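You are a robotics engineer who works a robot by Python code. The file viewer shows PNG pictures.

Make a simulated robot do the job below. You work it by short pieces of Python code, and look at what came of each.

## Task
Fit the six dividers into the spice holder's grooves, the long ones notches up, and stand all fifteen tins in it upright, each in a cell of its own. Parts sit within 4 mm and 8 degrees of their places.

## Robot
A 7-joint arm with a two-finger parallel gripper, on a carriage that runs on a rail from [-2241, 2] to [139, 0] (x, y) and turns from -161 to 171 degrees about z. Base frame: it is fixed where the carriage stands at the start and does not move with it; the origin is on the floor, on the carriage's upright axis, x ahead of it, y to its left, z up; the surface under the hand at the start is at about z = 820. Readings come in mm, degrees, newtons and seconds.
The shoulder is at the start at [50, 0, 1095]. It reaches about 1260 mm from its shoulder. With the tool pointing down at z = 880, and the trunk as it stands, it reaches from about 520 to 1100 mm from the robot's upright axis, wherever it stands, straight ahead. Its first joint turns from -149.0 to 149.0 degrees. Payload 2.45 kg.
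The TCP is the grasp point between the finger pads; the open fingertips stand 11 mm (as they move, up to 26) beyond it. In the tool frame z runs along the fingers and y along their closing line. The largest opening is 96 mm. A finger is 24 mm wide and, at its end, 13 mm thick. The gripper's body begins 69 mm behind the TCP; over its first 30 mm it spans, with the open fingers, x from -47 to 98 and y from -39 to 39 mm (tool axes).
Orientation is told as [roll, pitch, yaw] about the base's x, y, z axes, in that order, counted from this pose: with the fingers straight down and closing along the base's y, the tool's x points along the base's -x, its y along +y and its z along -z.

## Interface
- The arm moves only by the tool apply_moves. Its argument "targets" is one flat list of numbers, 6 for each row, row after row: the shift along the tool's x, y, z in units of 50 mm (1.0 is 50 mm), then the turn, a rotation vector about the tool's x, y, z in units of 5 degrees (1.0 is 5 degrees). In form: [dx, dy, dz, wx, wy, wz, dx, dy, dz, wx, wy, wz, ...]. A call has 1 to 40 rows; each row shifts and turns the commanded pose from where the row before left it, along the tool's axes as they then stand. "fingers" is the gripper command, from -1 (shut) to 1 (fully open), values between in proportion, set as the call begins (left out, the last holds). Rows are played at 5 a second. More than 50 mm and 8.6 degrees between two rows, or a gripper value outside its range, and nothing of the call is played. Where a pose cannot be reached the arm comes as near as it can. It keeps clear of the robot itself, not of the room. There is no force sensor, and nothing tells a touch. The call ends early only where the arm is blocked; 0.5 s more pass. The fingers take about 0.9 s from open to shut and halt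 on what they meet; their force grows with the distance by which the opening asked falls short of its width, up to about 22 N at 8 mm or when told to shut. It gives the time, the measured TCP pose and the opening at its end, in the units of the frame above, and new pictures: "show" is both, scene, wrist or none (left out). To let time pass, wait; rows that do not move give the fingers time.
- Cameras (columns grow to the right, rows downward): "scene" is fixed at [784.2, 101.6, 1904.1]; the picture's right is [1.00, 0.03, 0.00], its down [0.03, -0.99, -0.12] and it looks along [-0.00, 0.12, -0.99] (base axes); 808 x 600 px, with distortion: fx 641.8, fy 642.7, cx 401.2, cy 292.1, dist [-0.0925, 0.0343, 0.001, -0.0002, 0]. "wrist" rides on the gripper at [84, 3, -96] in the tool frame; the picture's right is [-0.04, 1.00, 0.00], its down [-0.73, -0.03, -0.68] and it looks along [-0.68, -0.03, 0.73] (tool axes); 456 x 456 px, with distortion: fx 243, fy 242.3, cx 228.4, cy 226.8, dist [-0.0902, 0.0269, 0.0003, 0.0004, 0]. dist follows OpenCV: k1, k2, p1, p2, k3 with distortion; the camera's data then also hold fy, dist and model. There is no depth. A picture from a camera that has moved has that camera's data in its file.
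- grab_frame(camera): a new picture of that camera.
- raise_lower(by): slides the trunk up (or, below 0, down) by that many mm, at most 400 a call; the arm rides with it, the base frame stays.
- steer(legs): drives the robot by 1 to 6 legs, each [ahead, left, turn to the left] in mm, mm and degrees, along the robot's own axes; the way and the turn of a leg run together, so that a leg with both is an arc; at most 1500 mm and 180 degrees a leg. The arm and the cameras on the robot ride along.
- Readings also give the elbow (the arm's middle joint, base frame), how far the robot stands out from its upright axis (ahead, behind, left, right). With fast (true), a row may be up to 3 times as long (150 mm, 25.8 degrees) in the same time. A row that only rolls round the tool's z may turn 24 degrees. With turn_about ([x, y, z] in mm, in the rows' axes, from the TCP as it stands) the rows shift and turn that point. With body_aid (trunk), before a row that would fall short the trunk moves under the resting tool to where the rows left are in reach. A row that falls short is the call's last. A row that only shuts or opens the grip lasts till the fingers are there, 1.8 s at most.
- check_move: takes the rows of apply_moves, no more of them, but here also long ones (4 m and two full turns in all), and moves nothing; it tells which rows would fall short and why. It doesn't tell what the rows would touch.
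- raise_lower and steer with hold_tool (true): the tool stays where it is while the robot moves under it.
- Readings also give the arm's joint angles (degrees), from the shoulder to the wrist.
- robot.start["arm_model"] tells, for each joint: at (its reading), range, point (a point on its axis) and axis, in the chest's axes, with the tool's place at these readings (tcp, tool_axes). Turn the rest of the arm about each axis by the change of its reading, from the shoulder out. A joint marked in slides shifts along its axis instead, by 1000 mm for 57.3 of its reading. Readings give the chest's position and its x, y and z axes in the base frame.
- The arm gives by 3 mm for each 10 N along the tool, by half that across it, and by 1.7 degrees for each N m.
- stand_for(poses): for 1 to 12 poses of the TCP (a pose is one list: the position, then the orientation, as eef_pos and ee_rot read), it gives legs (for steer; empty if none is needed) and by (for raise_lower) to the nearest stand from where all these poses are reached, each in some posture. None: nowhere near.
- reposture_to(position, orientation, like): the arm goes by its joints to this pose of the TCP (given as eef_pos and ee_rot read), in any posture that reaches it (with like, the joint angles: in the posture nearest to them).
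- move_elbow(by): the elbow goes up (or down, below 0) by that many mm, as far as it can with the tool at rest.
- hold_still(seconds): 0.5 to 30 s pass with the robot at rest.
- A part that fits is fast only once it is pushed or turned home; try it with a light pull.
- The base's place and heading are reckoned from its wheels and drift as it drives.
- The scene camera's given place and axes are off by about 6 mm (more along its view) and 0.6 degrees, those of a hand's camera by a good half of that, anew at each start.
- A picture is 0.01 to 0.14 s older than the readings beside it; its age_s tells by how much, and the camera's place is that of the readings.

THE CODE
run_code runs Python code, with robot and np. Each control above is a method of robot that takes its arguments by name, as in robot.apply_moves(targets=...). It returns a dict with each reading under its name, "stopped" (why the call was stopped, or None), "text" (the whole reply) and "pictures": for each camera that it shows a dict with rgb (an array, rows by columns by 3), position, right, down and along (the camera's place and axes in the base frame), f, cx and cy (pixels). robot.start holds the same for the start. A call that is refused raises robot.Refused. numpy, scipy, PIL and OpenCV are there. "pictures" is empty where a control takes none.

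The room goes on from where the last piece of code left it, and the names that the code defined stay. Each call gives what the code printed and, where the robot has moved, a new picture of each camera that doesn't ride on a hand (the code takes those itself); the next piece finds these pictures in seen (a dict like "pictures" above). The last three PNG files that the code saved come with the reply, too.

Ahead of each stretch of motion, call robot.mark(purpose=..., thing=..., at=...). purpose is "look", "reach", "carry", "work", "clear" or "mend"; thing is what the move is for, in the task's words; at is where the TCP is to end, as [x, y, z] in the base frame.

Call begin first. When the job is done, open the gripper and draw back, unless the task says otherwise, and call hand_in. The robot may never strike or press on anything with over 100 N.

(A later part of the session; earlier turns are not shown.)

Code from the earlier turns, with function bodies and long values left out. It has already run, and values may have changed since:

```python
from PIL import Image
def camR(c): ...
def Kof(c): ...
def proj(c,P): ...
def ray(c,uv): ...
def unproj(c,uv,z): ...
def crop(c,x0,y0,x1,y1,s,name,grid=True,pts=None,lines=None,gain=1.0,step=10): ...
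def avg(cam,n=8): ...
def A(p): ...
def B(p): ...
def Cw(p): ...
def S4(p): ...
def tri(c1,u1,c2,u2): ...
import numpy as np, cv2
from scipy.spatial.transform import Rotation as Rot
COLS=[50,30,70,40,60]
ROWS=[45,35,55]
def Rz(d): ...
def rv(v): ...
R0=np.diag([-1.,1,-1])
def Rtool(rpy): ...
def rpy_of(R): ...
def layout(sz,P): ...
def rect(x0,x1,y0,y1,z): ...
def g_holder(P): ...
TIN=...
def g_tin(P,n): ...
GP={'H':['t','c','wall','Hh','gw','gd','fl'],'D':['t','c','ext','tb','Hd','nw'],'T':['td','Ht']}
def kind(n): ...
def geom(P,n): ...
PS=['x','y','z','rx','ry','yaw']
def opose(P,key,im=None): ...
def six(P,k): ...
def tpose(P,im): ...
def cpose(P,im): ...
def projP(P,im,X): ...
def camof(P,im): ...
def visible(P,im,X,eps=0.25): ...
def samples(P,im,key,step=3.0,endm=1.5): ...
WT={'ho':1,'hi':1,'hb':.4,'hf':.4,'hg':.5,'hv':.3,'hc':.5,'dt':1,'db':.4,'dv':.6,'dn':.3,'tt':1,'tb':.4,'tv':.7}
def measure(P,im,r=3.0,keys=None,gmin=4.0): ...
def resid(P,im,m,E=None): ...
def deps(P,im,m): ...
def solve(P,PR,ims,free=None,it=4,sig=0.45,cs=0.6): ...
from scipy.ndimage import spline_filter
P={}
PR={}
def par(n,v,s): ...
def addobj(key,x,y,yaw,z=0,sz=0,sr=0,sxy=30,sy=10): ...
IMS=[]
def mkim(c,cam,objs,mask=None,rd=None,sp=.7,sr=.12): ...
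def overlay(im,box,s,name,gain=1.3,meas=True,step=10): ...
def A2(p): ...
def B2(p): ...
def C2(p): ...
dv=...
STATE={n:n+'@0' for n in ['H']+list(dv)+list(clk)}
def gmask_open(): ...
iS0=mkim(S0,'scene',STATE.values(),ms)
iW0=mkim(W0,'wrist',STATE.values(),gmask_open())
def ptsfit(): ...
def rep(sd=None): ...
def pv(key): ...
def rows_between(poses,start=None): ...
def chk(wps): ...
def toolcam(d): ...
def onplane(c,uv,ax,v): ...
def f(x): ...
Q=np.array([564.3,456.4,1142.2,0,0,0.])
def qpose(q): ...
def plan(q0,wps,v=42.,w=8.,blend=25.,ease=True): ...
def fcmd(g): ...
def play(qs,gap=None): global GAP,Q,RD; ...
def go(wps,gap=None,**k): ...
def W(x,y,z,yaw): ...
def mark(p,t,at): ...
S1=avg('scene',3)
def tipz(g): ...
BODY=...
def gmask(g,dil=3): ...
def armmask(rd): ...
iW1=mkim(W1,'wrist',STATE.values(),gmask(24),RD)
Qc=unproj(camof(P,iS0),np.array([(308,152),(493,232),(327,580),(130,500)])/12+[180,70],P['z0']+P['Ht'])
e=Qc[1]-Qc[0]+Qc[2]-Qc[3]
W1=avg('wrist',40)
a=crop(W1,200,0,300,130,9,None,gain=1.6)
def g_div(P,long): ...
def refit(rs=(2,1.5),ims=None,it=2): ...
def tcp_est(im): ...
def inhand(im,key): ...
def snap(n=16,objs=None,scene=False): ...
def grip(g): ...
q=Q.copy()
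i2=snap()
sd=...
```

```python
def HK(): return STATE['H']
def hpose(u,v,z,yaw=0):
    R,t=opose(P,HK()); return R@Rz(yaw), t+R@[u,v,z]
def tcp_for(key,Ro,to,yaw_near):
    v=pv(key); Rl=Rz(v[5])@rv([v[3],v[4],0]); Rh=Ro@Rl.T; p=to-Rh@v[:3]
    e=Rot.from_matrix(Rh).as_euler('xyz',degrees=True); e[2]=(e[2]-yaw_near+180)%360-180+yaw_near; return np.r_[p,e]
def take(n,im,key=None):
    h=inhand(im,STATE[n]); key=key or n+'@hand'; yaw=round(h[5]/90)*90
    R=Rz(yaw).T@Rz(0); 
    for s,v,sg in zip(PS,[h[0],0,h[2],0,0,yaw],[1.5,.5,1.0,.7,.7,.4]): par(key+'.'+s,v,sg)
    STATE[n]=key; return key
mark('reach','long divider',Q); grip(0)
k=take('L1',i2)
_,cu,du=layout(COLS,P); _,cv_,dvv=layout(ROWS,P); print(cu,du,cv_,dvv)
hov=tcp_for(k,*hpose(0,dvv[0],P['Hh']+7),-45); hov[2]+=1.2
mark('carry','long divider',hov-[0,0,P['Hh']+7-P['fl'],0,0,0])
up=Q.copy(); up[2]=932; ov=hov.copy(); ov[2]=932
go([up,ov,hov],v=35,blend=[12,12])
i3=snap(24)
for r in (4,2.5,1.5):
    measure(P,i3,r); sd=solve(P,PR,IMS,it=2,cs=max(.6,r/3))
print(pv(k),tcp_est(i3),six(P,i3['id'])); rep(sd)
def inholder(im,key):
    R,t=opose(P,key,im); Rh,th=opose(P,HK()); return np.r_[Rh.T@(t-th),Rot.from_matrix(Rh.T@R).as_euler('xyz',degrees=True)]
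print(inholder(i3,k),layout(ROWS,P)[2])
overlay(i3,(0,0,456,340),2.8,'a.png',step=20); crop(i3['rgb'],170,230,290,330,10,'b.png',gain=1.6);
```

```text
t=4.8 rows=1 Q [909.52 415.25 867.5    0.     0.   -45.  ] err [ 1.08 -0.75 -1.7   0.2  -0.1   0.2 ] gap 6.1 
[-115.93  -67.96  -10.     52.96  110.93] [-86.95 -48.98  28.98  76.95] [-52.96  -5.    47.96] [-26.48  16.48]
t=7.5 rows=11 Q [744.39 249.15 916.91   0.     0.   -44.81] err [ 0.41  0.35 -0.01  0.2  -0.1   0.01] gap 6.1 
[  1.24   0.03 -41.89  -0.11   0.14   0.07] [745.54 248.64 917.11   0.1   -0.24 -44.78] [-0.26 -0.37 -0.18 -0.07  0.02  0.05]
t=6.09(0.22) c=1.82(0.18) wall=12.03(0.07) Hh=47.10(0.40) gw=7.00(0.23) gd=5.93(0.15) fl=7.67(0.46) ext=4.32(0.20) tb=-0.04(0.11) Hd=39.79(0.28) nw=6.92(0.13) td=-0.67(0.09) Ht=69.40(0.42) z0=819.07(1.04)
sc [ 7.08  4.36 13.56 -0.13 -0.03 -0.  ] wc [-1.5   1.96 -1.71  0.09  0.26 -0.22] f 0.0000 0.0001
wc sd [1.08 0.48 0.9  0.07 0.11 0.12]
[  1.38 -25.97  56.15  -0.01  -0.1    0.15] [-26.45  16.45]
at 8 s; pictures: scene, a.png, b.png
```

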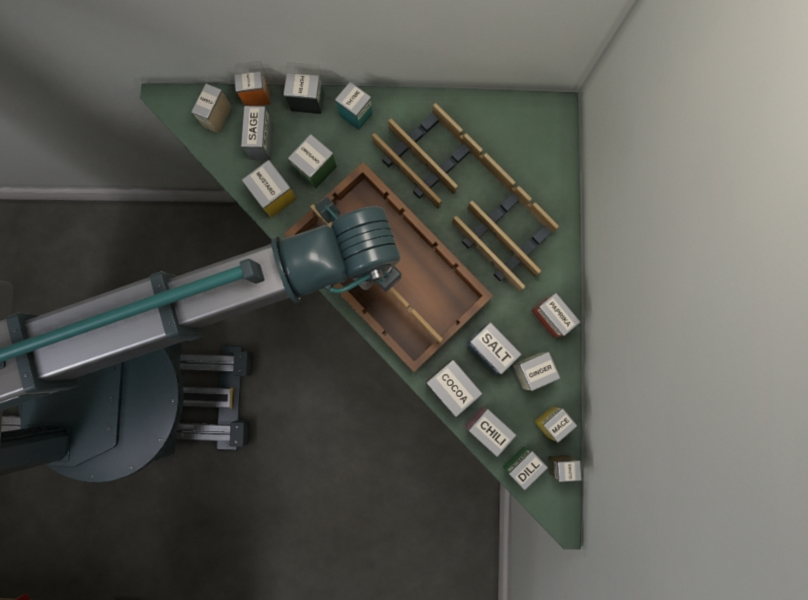

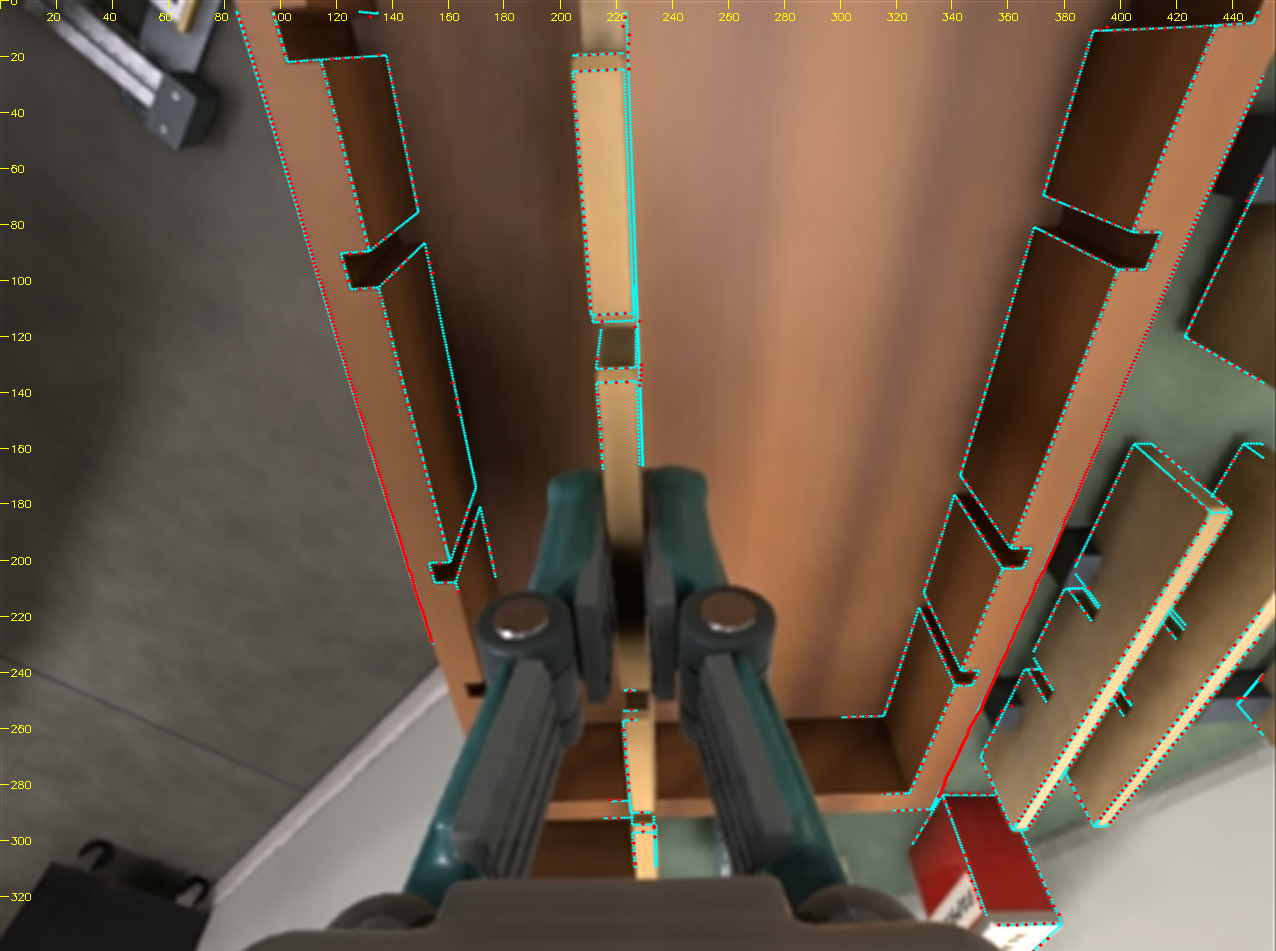

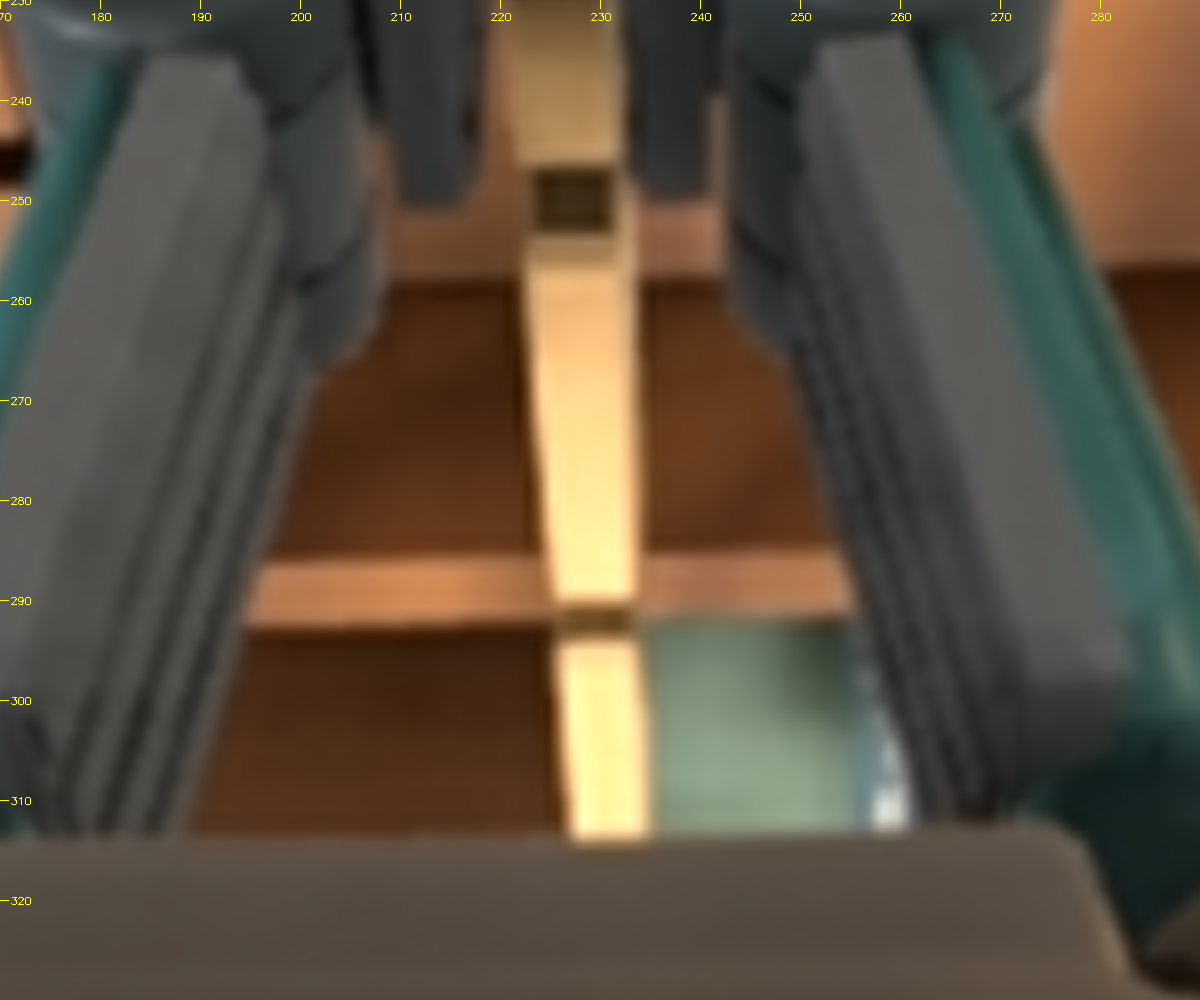

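```python
def samples(P,im,key,step=3.0,endm=1.5):
    n=key.split('@')[0]; E,T,_=geom(P,n); R,t=opose(P,key,im); Ew=E@R.T+t
    Rc,pc=cpose(P,im); ei=[];ss=[]; N=41; s0=np.linspace(0,1,N); h,w=im['rgb'].shape[:2]
    XX=Ew[:,None,0]+(Ew[:,1]-Ew[:,0])[:,None]*s0[None,:,None]; Xc=(XX-pc)@Rc
    good=(Xc[...,2]>20)&(np.hypot(Xc[...,0],Xc[...,1])<1.9*Xc[...,2])
    if not good.any(): return None
    UV=projP(P,im,XX.reshape(-1,3)).reshape(-1,N,2); dl=np.linalg.norm(np.diff(UV,axis=1),axis=2)*(good[:,1:]&good[:,:-1])
    for i in range(len(Ew)):
        cl=np.r_[0,np.cumsum(dl[i]+1e-9)]; lp=cl[-1]
        if lp<2*endm+1: continue
        k=max(1,int((lp-2*endm)/step)); ss+=list(np.interp(endm+(np.arange(k)+.5)/k*(lp-2*endm),cl,s0)); ei+=[i]*k
    if not ei: return None
    ei=np.array(ei); ss=np.array(ss); X=Ew[ei,0]+(Ew[ei,1]-Ew[ei,0])*ss[:,None]
    D=Ew[ei,1]-Ew[ei,0]; D/=np.linalg.norm(D,axis=1)[:,None]
    uv=projP(P,im,X); tg=projP(P,im,X+D*0.2)-uv; tg/=np.linalg.norm(tg,axis=1)[:,None]+1e-12
    ok=(uv[:,0]>4)&(uv[:,0]<w-5)&(uv[:,1]>4)&(uv[:,1]<h-5)
    if not ok.any(): return None
    ok[ok]=visible(P,im,X[ok])
    if im.get('mask') is not None:
        ii=np.where(ok)[0]; ok[ii]=im['mask'][np.round(uv[ii,1]).astype(int),np.round(uv[ii,0]).astype(int)]==0
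    if not ok.any(): return None
    return dict(key=key,ei=ei[ok],s=ss[ok],uv=uv[ok],tg=tg[ok],T=np.array(T)[ei[ok]])
def gmask(g,dil=3):
    m=np.zeros((456,456),np.uint8); cv2.fillPoly(m,[BODY],1); c=toolcam(six(P,'wc')); tz=tipz(g); h=g/2
    for s in (-1,1):
        parts=[[(x,s*y,z) for x in (-12,13) for y in (h+.3,h+13) for z in (tz,tz-46)],
               [(x,s*(h+13+9*np.cos(a)),tz-48+9*np.sin(a)) for x in (-15,16) for a in np.arange(0,6.3,.5)],
               [(x,s*y,z) for x in (-12,12) for y,z in ((h+4,tz-55),(h+19,tz-49),(15,-72),(30,-75))]]
        for pt in parts: cv2.fillConvexPoly(m,cv2.convexHull(np.round(proj(c,pt)).astype(np.int32)),1)
    return cv2.dilate(m,np.ones((2*dil+1,)*2,np.uint8))
for im in (iW1,i2,i3): im['mask']=gmask(im['rd']['finger_gap'],2)
PR['t']=(6,.1)
sd=refit(); rep(sd); print(inholder(i3,k),layout(ROWS,P)[2],pv(k))
def corr(im,key,u,v,z,yaw,tilt=True):
    "command that brings the held part to this pose in the holder"
    want=tcp_for(key,*hpose(u,v,z,yaw),im['Q'][5]); now=tcp_est(im); now[5]=(now[5]-im['Q'][5]+180)%360-180+im['Q'][5]
    return im['Q']+want-now
q=corr(i3,k,0,layout(ROWS,P)[2][0],P['Hh']+2.5,0); print(q-Q)
go([q],v=10)
i4=snap(24)
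def fitnew(im,rs=(3,1.5)):
    for r in rs:
        measure(P,im,r); sd=solve(P,PR,IMS,it=2,cs=max(.6,r/3))
    return sd
sd=fitnew(i4); print(inholder(i4,k),layout(ROWS,P)[2],pv(k)); print(tcp_est(i4)-Q)
overlay(i4,(0,0,456,340),2.8,'a.png',step=20);
```

```text
t=6.01(0.09) c=1.87(0.11) wall=12.02(0.06) Hh=46.76(0.45) gw=6.99(0.21) gd=5.94(0.15) fl=7.32(0.50) ext=4.27(0.20) tb=-0.00(0.05) Hd=39.76(0.28) nw=6.94(0.13) td=-0.67(0.09) Ht=69.10(0.45) z0=819.33(1.05)
sc [ 7.13  4.07 13.6  -0.15 -0.03  0.01] wc [-1.53  1.88 -1.62  0.08  0.26 -0.2 ] f 0.0000 0.0001
wc sd [1.08 0.48 0.89 0.07 0.11 0.12]
[  1.36 -25.88  55.93   0.12  -0.11   0.16] [-26.44  16.44] [  1.25   0.06 -41.85   0.03   0.13   0.07]
[-1.23  0.57 -6.66 -0.12  0.11 -0.16]
t=8.2 rows=1 Q [743.15 249.73 910.25  -0.12   0.11 -44.98] err [ 1.05  1.27  0.95 -0.18  0.09  0.08] gap 6.1 
[ -0.31 -26.15  49.49  -0.21   0.24   0.15] [-26.42  16.42] [  1.77   0.01 -41.81   0.02   0.17   0.02]
[ 1.35  0.4   0.1  -0.1  -0.04  0.18]
at 8 s; pictures: scene, a.png
```

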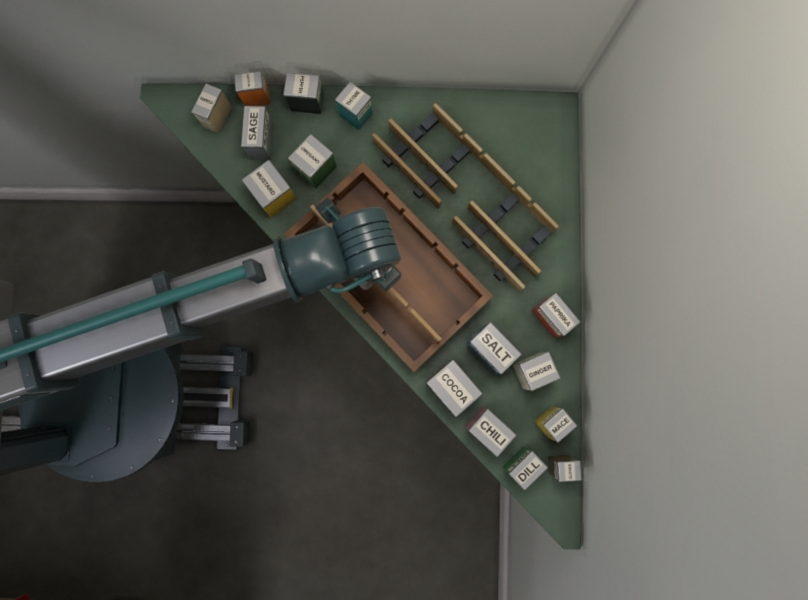

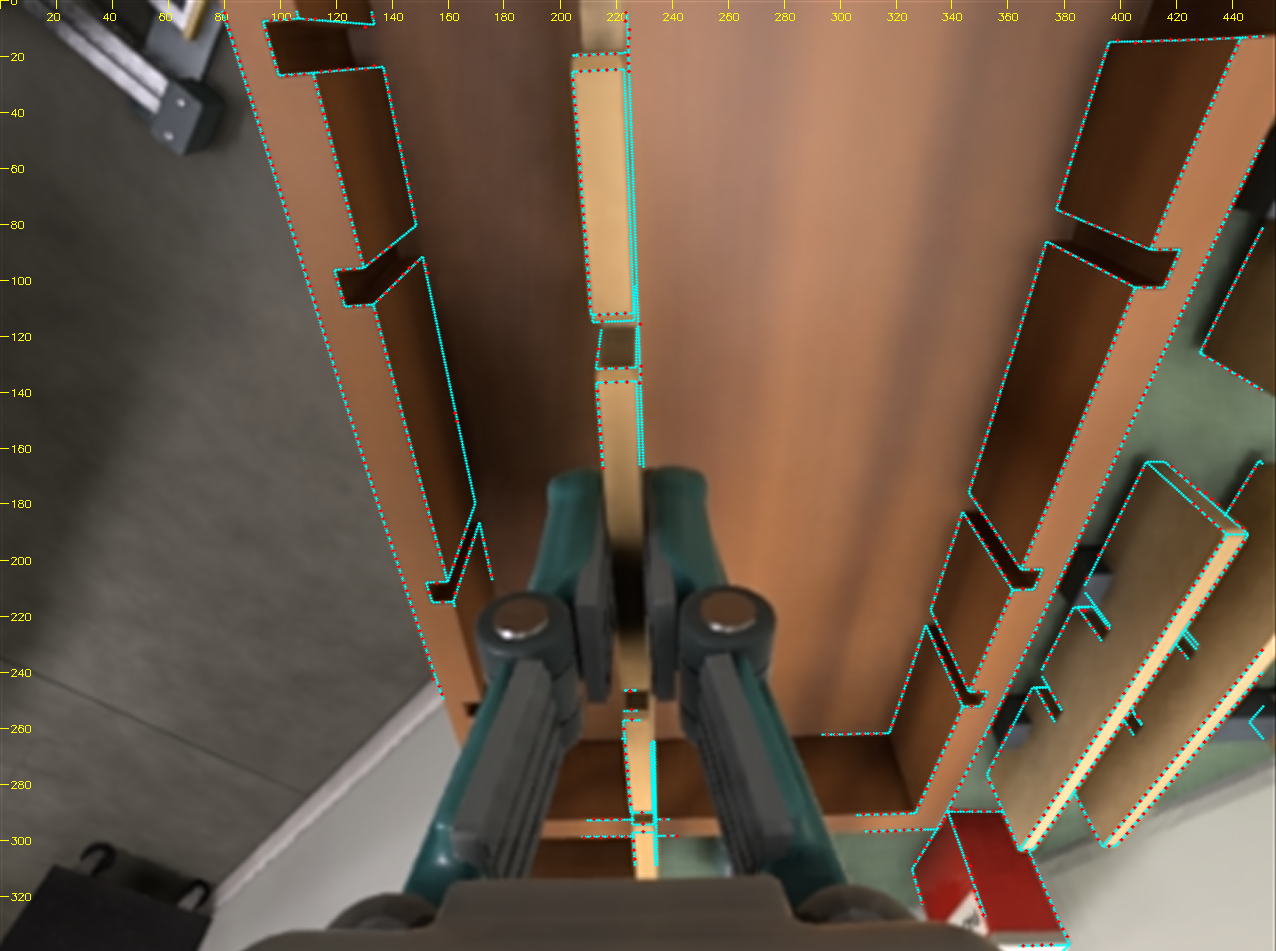

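```python
for im in IMS:
    if im['cam']=='wrist' and im['rd']:
        r=im['rd']; print(r['joint angles'],r['ee_rot'],'cam-derived',np.r_[im['pt'],rpy_of(im['Rt'])],'fit',tcp_est(im),'Q',im.get('Q'))
for im in (i3,i4):
    for m in im['meas']:
        r=resid(P,im,m); print(m['key'],len(r),'%.2f'%np.sqrt(np.average(r**2,weights=m['w'])),end=' | ')
    print()
print({n:round(v,3) for n,v in sd.items() if n.startswith(('L1@hand',i4['id'],'H@0'))})
S2=avg('scene',8); crop(S2,290,185,350,235,16,'a.png',gain=1.5); crop(S2,405,305,465,360,16,'b.png',gain=1.5);
```

```text
[-25.9, 93.4, 15.6, 12.8, -0.1, -93.2, 70.6] [0.2, -0.1, -44.8] cam-derived [910.02 416.24 934.26   0.1   -0.12 -44.83] fit [910.43 416.7  934.21   0.17  -0.07 -44.81] Q None
[-25.8, 89.3, 15.5, 12.8, -0.1, -89.1, 70.6] [0.2, -0.1, -44.8] cam-derived [910.8  415.37 866.25   0.22  -0.18 -44.77] fit [910.29 415.52 866.12   0.19  -0.13 -44.81] Q [909.52 415.25 867.5    0.     0.   -45.  ]
[-19.7, 93.0, 9.2, 6.7, -0.1, -92.9, 64.5] [0.2, -0.1, -44.8] cam-derived [745.8  249.01 917.29   0.16  -0.2  -44.82] fit [745.54 249.17 917.05   0.12  -0.24 -44.79] Q [744.39 249.15 916.91   0.     0.   -44.81]
[-19.8, 92.5, 9.3, 6.7, 0.1, -92.8, 64.5] [-0.3, 0.2, -44.9] cam-derived [744.64 251.31 910.    -0.14   0.08 -44.8 ] fit [744.5  250.13 910.36  -0.23   0.07 -44.79] Q [743.15 249.73 910.25  -0.12   0.11 -44.98]
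H@0 583 0.16 | SA@0 30 0.38 | SC@0 146 0.25 | SD@0 78 0.17 | L1@hand 95 0.18 | L2@0 4 0.28 | PAPRIKA@0 51 0.36 | 
H@0 587 0.18 | SA@0 24 0.09 | SC@0 144 0.25 | SD@0 72 0.18 | L1@hand 92 0.13 | PAPRIKA@0 42 0.36 | 
{'H@0.x': np.float64(0.781), 'H@0.y': np.float64(0.758), 'H@0.yaw': np.float64(0.129), 'L1@hand.rx': np.float64(0.336), 'L1@hand.ry': np.float64(0.249), 'L1@hand.x': np.float64(1.005), 'L1@hand.y': np.float64(0.414), 'L1@hand.yaw': np.float64(0.138), 'L1@hand.z': np.float64(0.836), 'im6.0': np.float64(0.39), 'im6.1': np.float64(0.409), 'im6.2': np.float64(0.343), 'im6.3': np.float64(0.074), 'im6.4': np.float64(0.069), 'im6.5': np.float64(0.06)}
at 8 s; pictures: a.png, b.png
```

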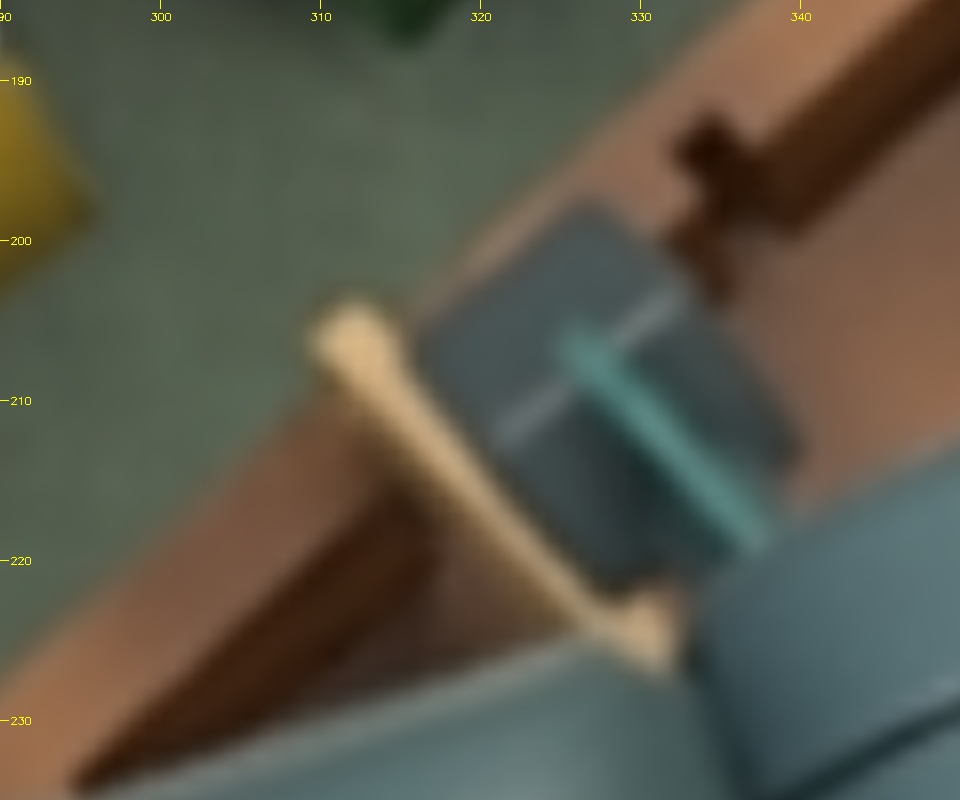

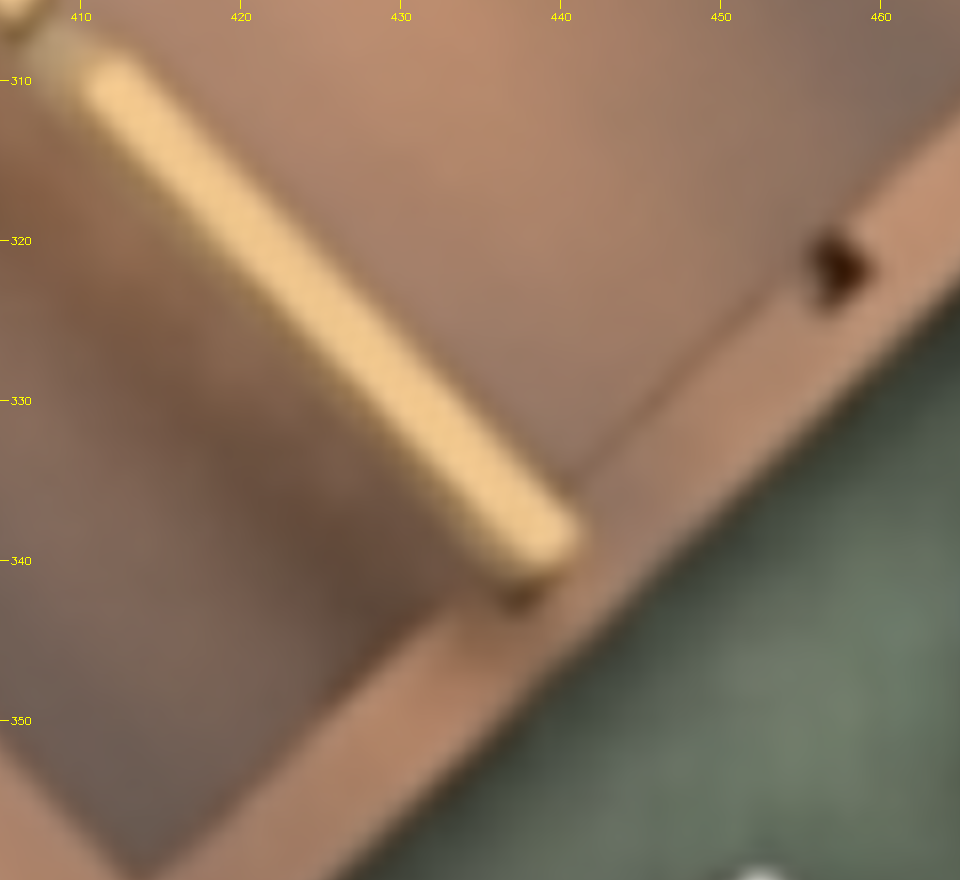

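```python
def hmove(q,du=0,dv=0,dz=0,dyaw=0):
    q=q.copy(); q[:3]+=Rz(P[HK()+'.yaw'])@[du,dv,dz]; q[5]+=dyaw; return q
q1=hmove(Q,0.2,-0.27,-1.0,-0.15); q2=hmove(q1,dz=-2.5); q3=hmove(q2,dz=-3)
play([q1,q2,q3])
def rekey(n,tag,sg=(1.5,.4,2,.7,1.5,.4)):
    old=STATE[n]; key=n+'@hand'+tag
    for s,g in zip(PS,sg): par(key+'.'+s,P[old+'.'+s],g)
    STATE[n]=key; return key
k2=rekey('L1','b')
i5=snap(16); sd=fitnew(i5); print(inholder(i5,k2),pv(k2),pv(k)); print(tcp_est(i5)-Q)
print(np.abs(i5['rgb']-i4['rgb'])[10:160,208:226].mean())
overlay(i5,(0,0,456,340),2.8,'a.png',step=20);
```

```text
t=9.2 rows=3 Q [743.11 249.4  903.75  -0.12   0.11 -45.13] err [-0.11  0.4   1.75 -0.28  0.09  0.23] gap 6.1 
[ -0.49 -26.26  43.79  -0.24   0.24   0.03] [  1.65   0.01 -41.8    0.02   0.18  -0.04] [  1.67  -0.01 -41.82   0.     0.17   0.04]
[ 1.34  0.62  0.7  -0.14 -0.05  0.29]
2.4056687
at 9 s; pictures: scene, a.png
```

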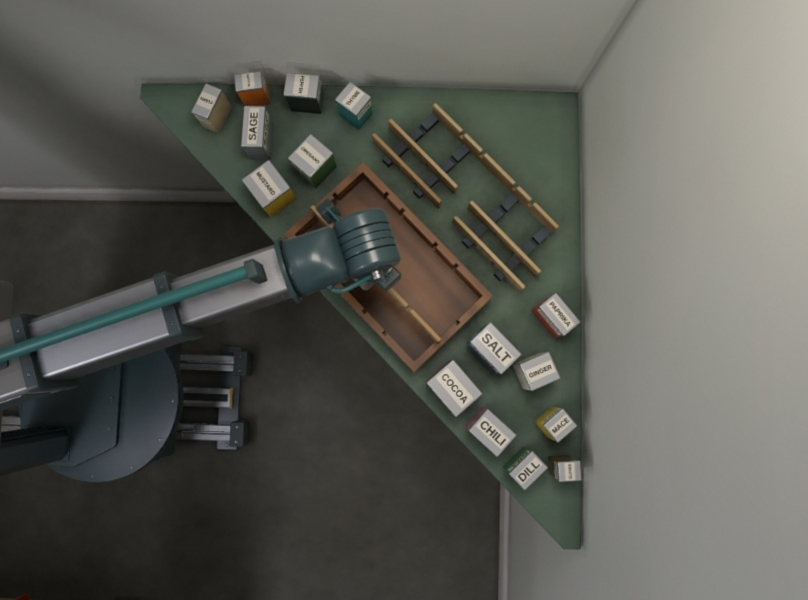

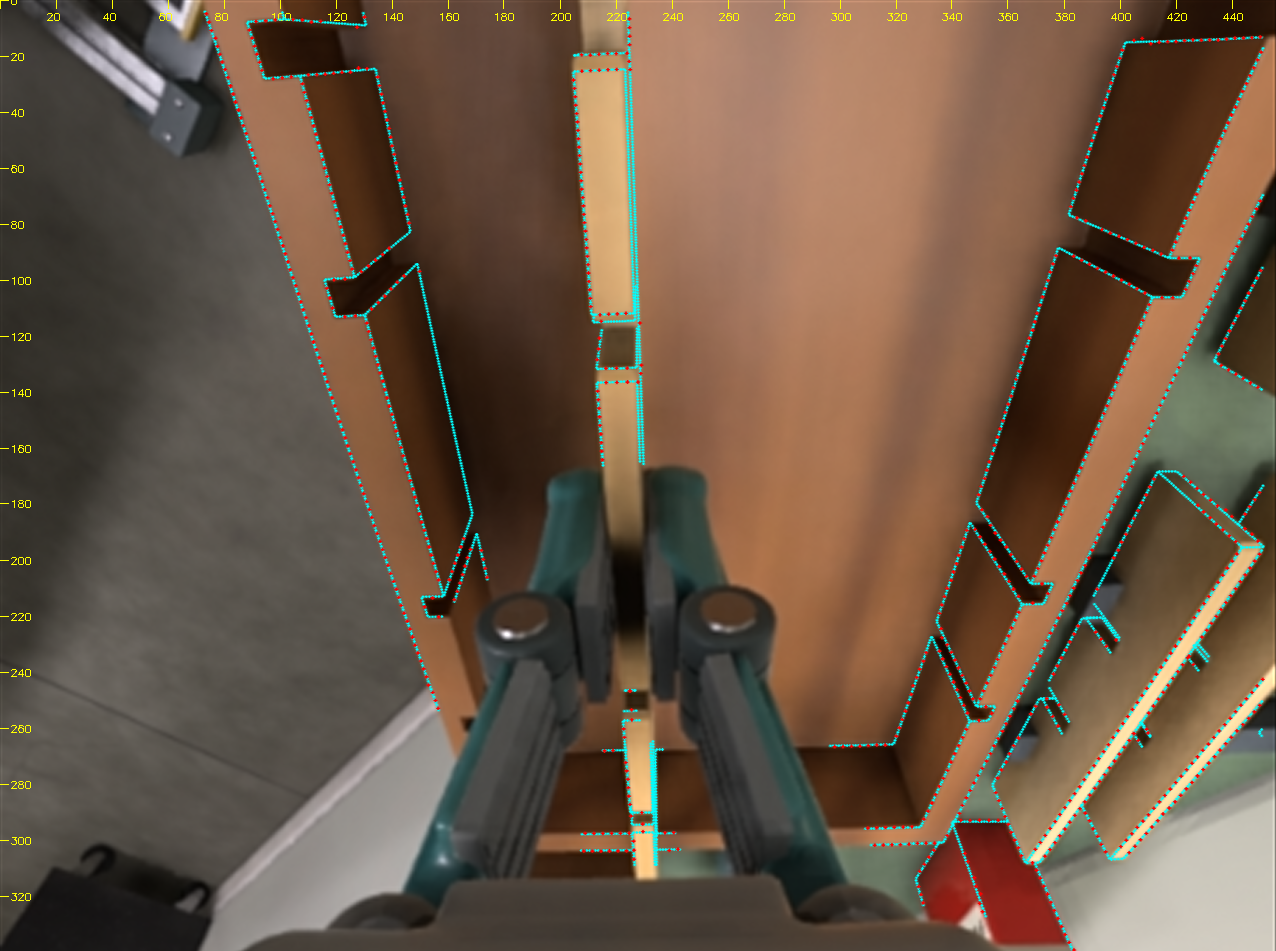

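```python
q=hmove(Q,0.45,-0.1,P['fl']-1.5-43.8+0.2)
go([q],v=12)
k3=rekey('L1','c')
i6=snap(16); sd=fitnew(i6); print(inholder(i6,k3),pv(k3)); print(tcp_est(i6)-Q); rep(sd)
overlay(i6,(0,0,456,340),2.8,'a.png',step=20);
```

```text
t=10.5 rows=5 Q [743.35 249.01 866.3   -0.12   0.11 -45.13] err [ 0.65 -1.21  4.7  -0.08 -0.01  0.23] gap 6.1 
[  0.38 -26.7    7.71  -0.31  -0.06   0.1 ] [  1.77  -0.05 -41.82  -0.18  -0.08   0.02]
[ 1.28  0.22  2.1  -0.01 -0.09  0.31]
t=5.96(0.09) c=1.88(0.10) wall=11.99(0.04) Hh=47.23(0.35) gw=6.96(0.09) gd=5.94(0.08) fl=7.65(0.36) ext=4.44(0.16) tb=0.04(0.05) Hd=39.69(0.21) nw=6.89(0.11) td=-0.71(0.08) Ht=69.58(0.35) z0=818.87(0.86)
sc [ 7.67  4.09 14.25 -0.15 -0.04  0.03] wc [-2.07  2.   -1.54  0.1   0.19 -0.21] f 0.0000 0.0002
wc sd [0.73 0.32 0.76 0.05 0.08 0.09]
at 11 s; pictures: scene, a.png
```

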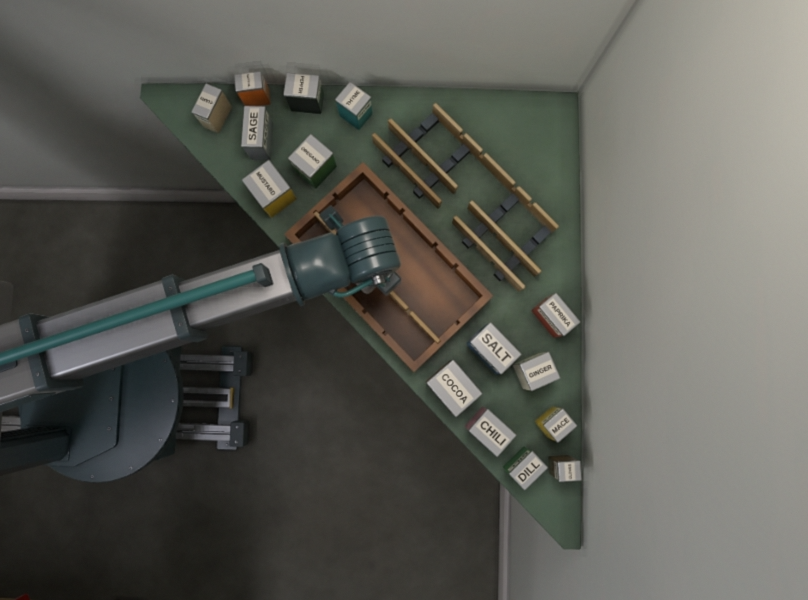

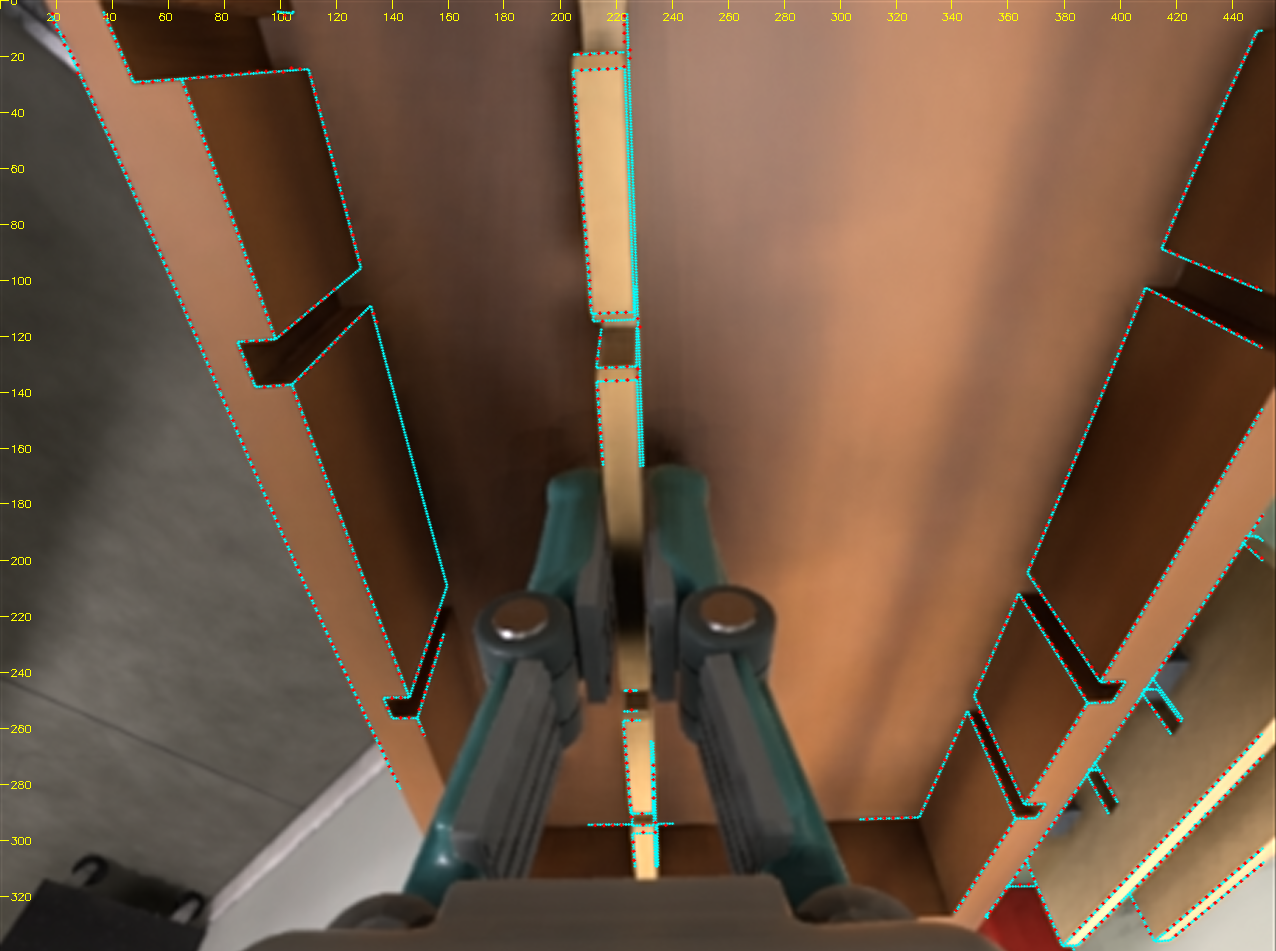

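```python
def placed(n,im,sg=(.5,.5,.3,.5,.1,.3),tin=False):
    R,t=opose(P,STATE[n],im); key=n+'@in'; e=Rot.from_matrix(R).as_euler('xyz',degrees=True)
    for s,v,g in zip(PS,[t[0],t[1],P['fl'],0,0,e[2]],sg): par(key+'.'+s,v,g)
    STATE[n]=key
placed('L1',i6)
OFF=np.array([1.1,0.3,-0.3,0,0,0.1])   # reached minus commanded
def grasp_q(n,hx,hz,yaw_near):
    "TCP over local x=hx, hz above the part's bottom"
    R,t=opose(P,STATE[n]); y=P[STATE[n]+'.yaw']; y=(y-yaw_near+90)%180-90+yaw_near
    return np.r_[t+R@[hx,0,hz],0,0,y]-OFF
mark('clear','long divider',Q+[0,0,45,0,0,0]); grip(24)
g=grasp_q('L2',0,42,-45); print(g)
mark('reach','long divider',g)
up=Q.copy(); up[2]=915; ov=g.copy(); ov[2]=915
go([up,ov,g],v=38,blend=[18,18])
i7=snap(16); sd=fitnew(i7); print(inhand(i7,'L2@0'),tcp_est(i7)-Q,pv('L2@0')); rep(sd)
overlay(i7,(0,0,456,340),2.8,'a.png',step=20);
```

```text
t=11.3 rows=1 Q [743.35 249.01 866.3   -0.12   0.11 -45.13] err [-0.15 -0.61  0.3   0.02 -0.01  0.03] gap 24.0 
[936.89 440.55 864.9    0.     0.   -45.05]
t=14.2 rows=12 Q [936.89 440.55 864.9    0.     0.   -45.05] err [-0.29 -0.35  0.   -0.1   0.1  -0.05] gap 24.0 
[   0.11    0.29  -42.32   -0.1     0.16 -179.78] [ 0.76  0.08  0.55 -0.1   0.16 -0.14] [937.79 440.78   4.64   0.     0.   135.03]
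t=5.96(0.09) c=1.88(0.09) wall=11.99(0.04) Hh=47.56(0.29) gw=6.96(0.09) gd=5.95(0.08) fl=7.98(0.31) ext=4.44(0.14) tb=0.03(0.04) Hd=39.65(0.18) nw=6.92(0.09) td=-0.70(0.08) Ht=69.87(0.30) z0=818.49(0.83)
sc [ 7.85  3.99 14.28 -0.16 -0.05  0.03] wc [-2.12  1.98 -1.53  0.12  0.2  -0.21] f 0.0000 0.0002
wc sd [0.73 0.32 0.75 0.05 0.08 0.08]
at 14 s; pictures: scene, a.png
```

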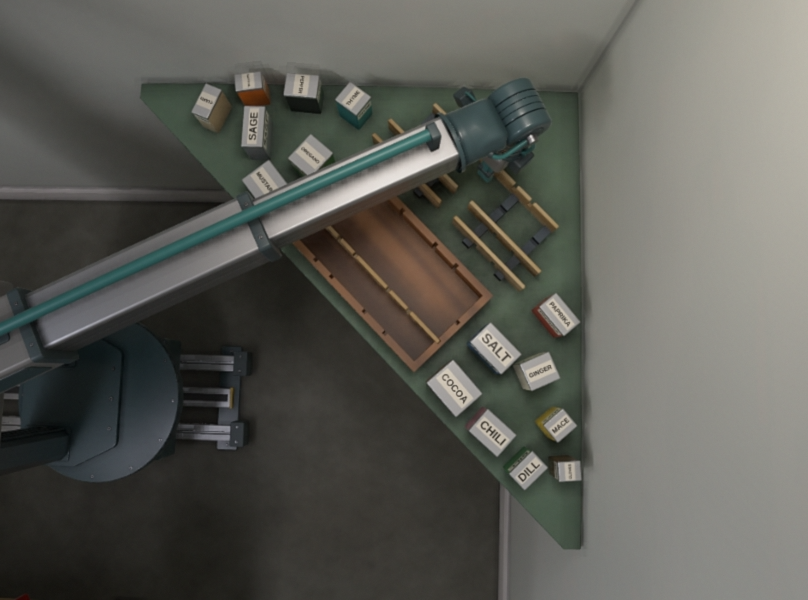

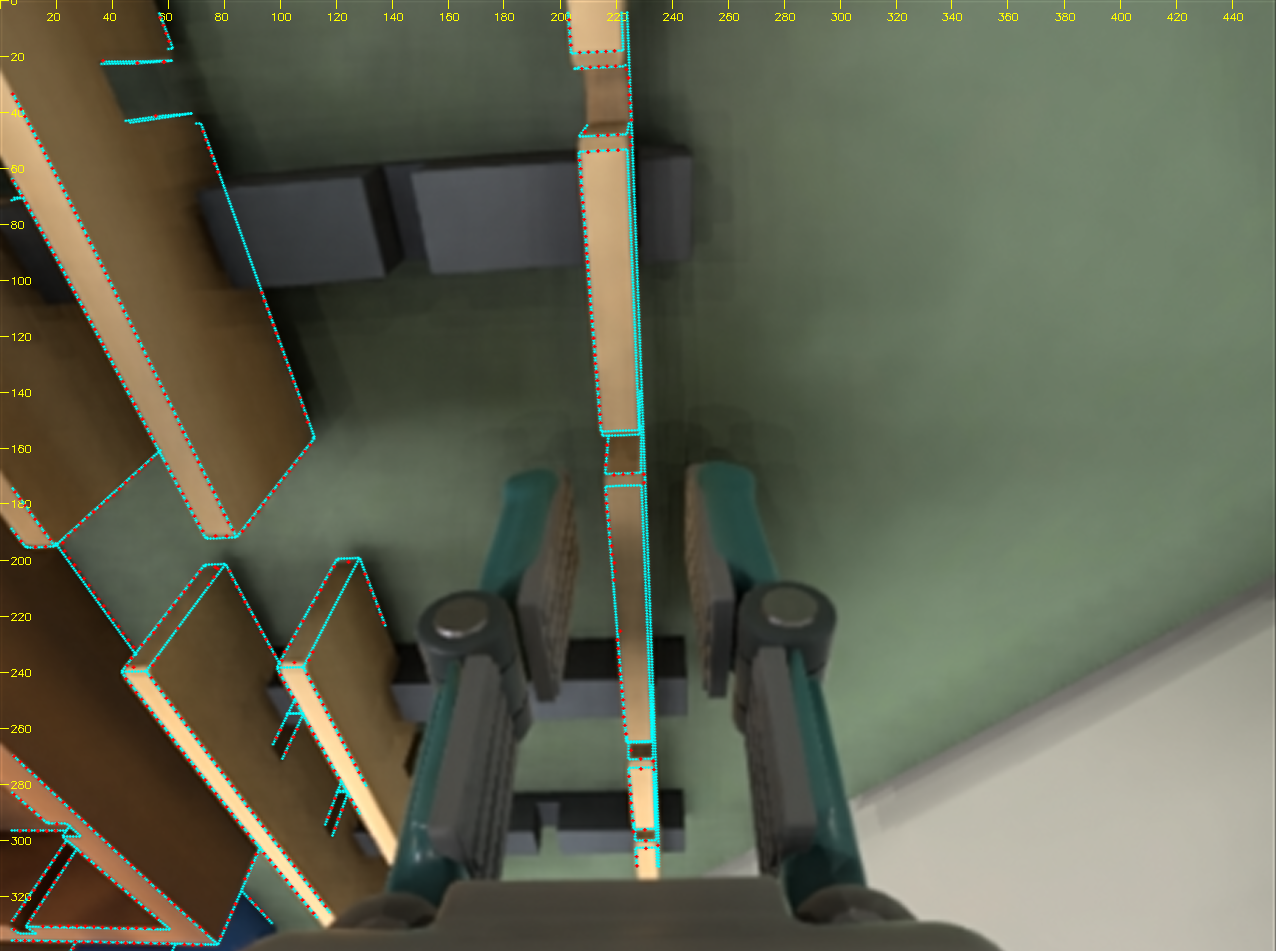

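```python
mark('reach','long divider',Q); grip(0)
k=take('L2',i7); print(pv(k))
dvv=layout(ROWS,P)[2]
hov=tcp_for(k,*hpose(0,dvv[1],P['Hh']+5),135)-OFF; hov[3:5]=0; print(hov)
mark('carry','long divider',hov-[0,0,45,0,0,0])
up=Q.copy(); up[2]=927; ov=hov.copy(); ov[2]=927
print(robot.check_move(targets=rows_between([qpose(q) for q in plan(Q,[up,ov,hov],v=35,blend=[12,12])],qpose(Q)).ravel().tolist())['text'])
go([up,ov,hov],v=35,blend=[12,12])
i8=snap(24); sd=fitnew(i8,(6,3,1.5)); print(inholder(i8,k),layout(ROWS,P)[2],pv(k),tcp_est(i8)-Q,six(P,i8['id'])); rep(sd)
overlay(i8,(0,0,456,340),2.8,'a.png',step=20);
```

```text
t=15.2 rows=1 Q [936.89 440.55 864.9    0.     0.   -45.05] err [-0.29 -0.35 -0.1  -0.1   0.1  -0.05] gap 5.9 
[   0.11    0.    -42.32    0.      0.   -180.  ]
[774.92 278.3  913.66   0.     0.   135.01]
every row is in reach
t=21.1 rows=27 Q [774.92 278.3  913.66   0.     0.   135.01] err [-1.52  0.3  -0.66 -0.1  -0.1  -0.01] gap 5.9 
[-4.47 15.31 53.34  0.04  0.11 -0.12] [-26.42  16.42] [   1.22   -0.28  -42.02    0.01    0.03 -180.01] [-1.53  0.52  0.08 -0.03 -0.09 -0.05] [ 0.54  1.31 -1.05  0.03  0.11 -0.02]
t=5.95(0.08) c=1.90(0.09) wall=11.98(0.04) Hh=47.57(0.28) gw=6.94(0.08) gd=5.95(0.07) fl=7.98(0.30) ext=4.44(0.12) tb=0.04(0.04) Hd=39.58(0.16) nw=6.93(0.08) td=-0.70(0.08) Ht=69.90(0.29) z0=818.38(0.72)
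sc [ 8.35  4.73 14.06 -0.18 -0.04  0.07] wc [-3.28  1.75 -1.3   0.11  0.18 -0.18] f 0.0000 0.0002
wc sd [0.35 0.26 0.64 0.05 0.07 0.08]
at 21 s; pictures: scene, a.png
```

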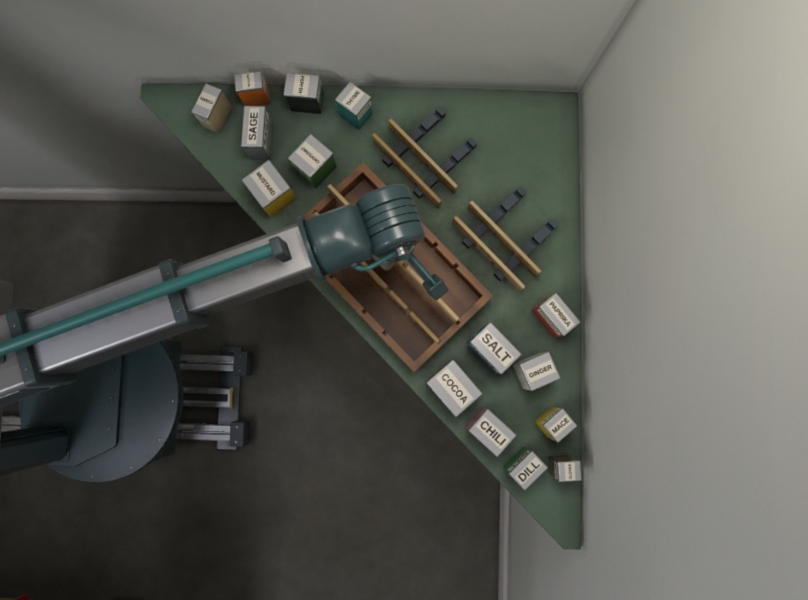

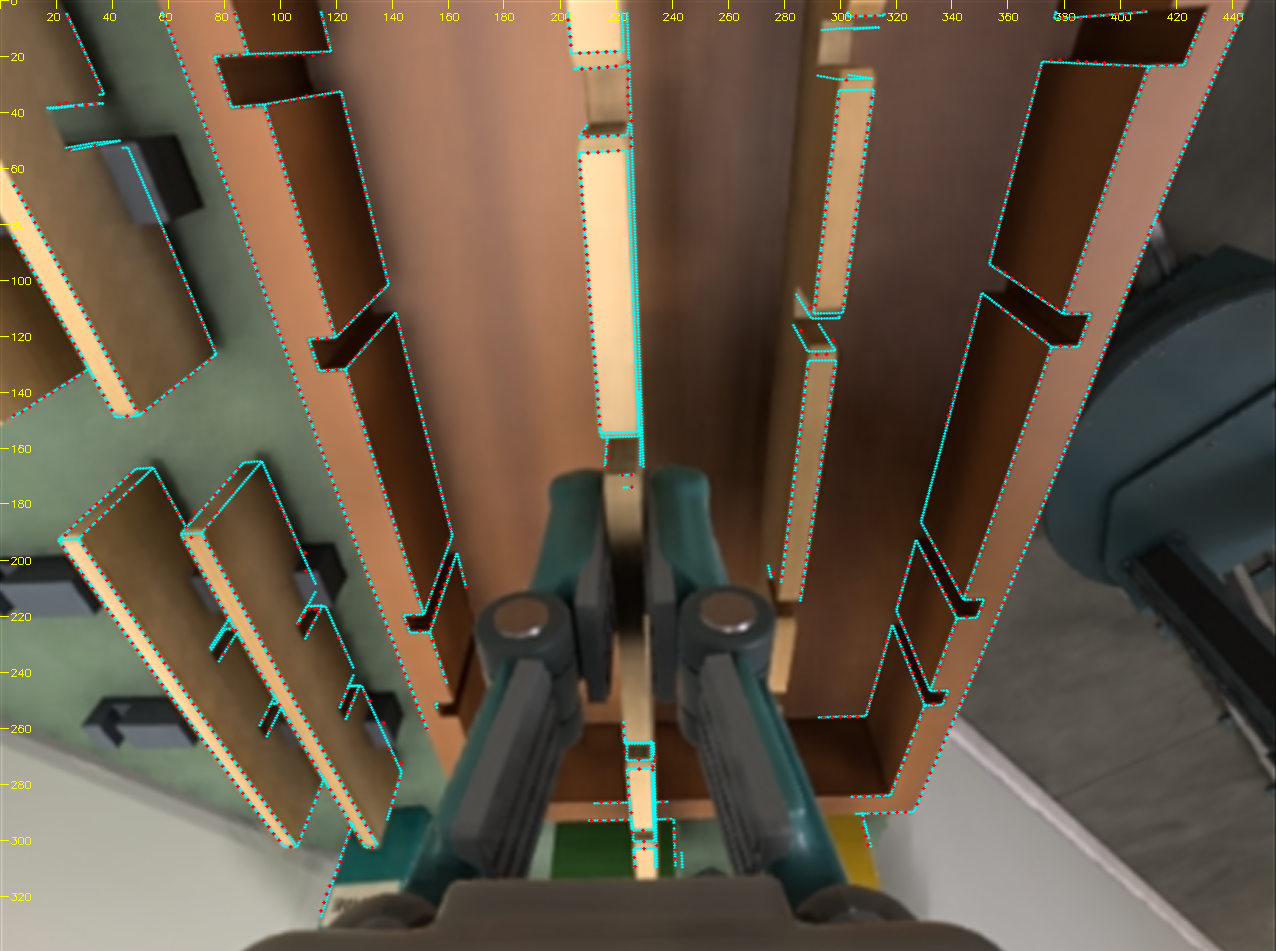

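```python
def opose(P,key,im=None):
    v=[P[key+'.'+s] for s in PS]; R=Rz(v[5])@rv([v[3],v[4],0]); t=np.array(v[:3])
    if '@hand' in key:
        Rt,pt=tpose(P,im); Rh=Rt@R0; return Rh@R,pt+Rh@t
    if '@in' in key:
        Rh,th=opose(P,im['objs'][0] if im else STATE['H']); return Rh@R,th+Rh@(t+[0,0,P['fl']])
    return R,t+[0,0,P['z0']]
def deps(P,im,m):
    n=m['key'].split('@')[0]; g=list(GP[kind(n)])+(['dh.'+n] if n in TIN else [])
    d=[m['key']+'.'+s for s in PS]+['z0','f.'+im['cam']]
    if '@in' in m['key']: d+=[im['objs'][0]+'.'+s for s in PS]+['fl']
    d+=['sc.%d'%i for i in range(6)] if im['cam']=='scene' else ['wc.%d'%i for i in range(6)]
    if 'Rt' in im: d+=[im['id']+'.%d'%i for i in range(6)]
    return g,d
def placed(n,u,v,yaw,sg=(1,1,.2,.5,.05,.5)):
    key=n+'@in'
    for s,x,g in zip(PS,[u,v,0,0,0,yaw],sg): par(key+'.'+s,x,g)
    STATE[n]=key
placed('L1',0.3,-26.5,0,(1.2,.4,.2,.5,.03,.15))
for n in dv: PR[n+'@0.z']=(4,2)
def recentre():
    for n in list(PR):
        if '@hand' in n and n[-2:] in ('.x','.z'): PR[n]=(P[n],PR[n][1])
for i in range(3): recentre(); sd=refit((2.0,) if i==0 else (1.5,),it=1)
rep(sd); print(inholder(i8,k),layout(ROWS,P)[2],pv(k),pv('L1@in'),pv('H@0'))
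for im in IMS:
    if 'Q' in im: print(im['id'],tcp_est(im)-im['Q'],six(P,im['id']),np.array(im['rd']['eef_pos'])-tcp_est(im)[:3])
```

```text
t=5.95(0.08) c=1.90(0.09) wall=11.98(0.04) Hh=47.88(0.27) gw=6.95(0.08) gd=5.95(0.07) fl=8.28(0.28) ext=4.42(0.12) tb=0.04(0.04) Hd=39.50(0.16) nw=6.93(0.08) td=-0.70(0.08) Ht=70.21(0.28) z0=818.43(0.71)
sc [ 8.44  4.73 13.53 -0.19 -0.05  0.1 ] wc [-3.53  1.74 -1.66  0.11  0.16 -0.15] f 0.0000 0.0001
wc sd [0.37 0.26 0.64 0.05 0.07 0.08]
[-4.51 15.29 53.76  0.01  0.14 -0.12] [-26.42  16.42] [   1.5    -0.31  -41.55   -0.02    0.05 -180.04] [  0.36 -26.71  -0.01   0.15   0.     0.04] [765.05 265.8    0.     0.     0.   -44.97]
im4 [ 0.82  0.21 -1.17  0.19 -0.14  0.21] [-0.46  0.09  0.08  0.    0.05 -0.02] [ 0.56 -0.76 -0.73]
im5 [ 1.14 -0.1   0.36  0.12 -0.26  0.04] [-0.27  0.05 -0.02 -0.07 -0.    0.05] [-0.73  0.44 -0.37]
im6 [ 1.34  0.28  0.33 -0.1  -0.05  0.19] [-0.14 -1.3   0.58 -0.07  0.05  0.02] [-0.3   0.99  0.62]
im7 [ 1.2   0.66  0.88 -0.14 -0.05  0.29] [-0.58  0.37  0.   -0.02  0.03 -0.06] [-1.3  -0.26  0.86]
im8 [ 1.14  0.22  2.2  -0.01 -0.1   0.31] [-0.11 -0.19 -0.26  0.04  0.02  0.03] [-0.49 -1.43  2.51]
im9 [ 0.84 -0.1   0.69 -0.11  0.16 -0.13] [ 0.23 -0.21  0.27  0.08  0.07 -0.02] [-1.13 -0.25 -0.69]
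im10 [-1.39  0.16  0.08 -0.03 -0.08 -0.05] [ 0.68  0.94 -1.05  0.04  0.1  -0.03] [-0.13  0.14 -0.74]
at 21 s; pictures: none, as the robot has not moved
```

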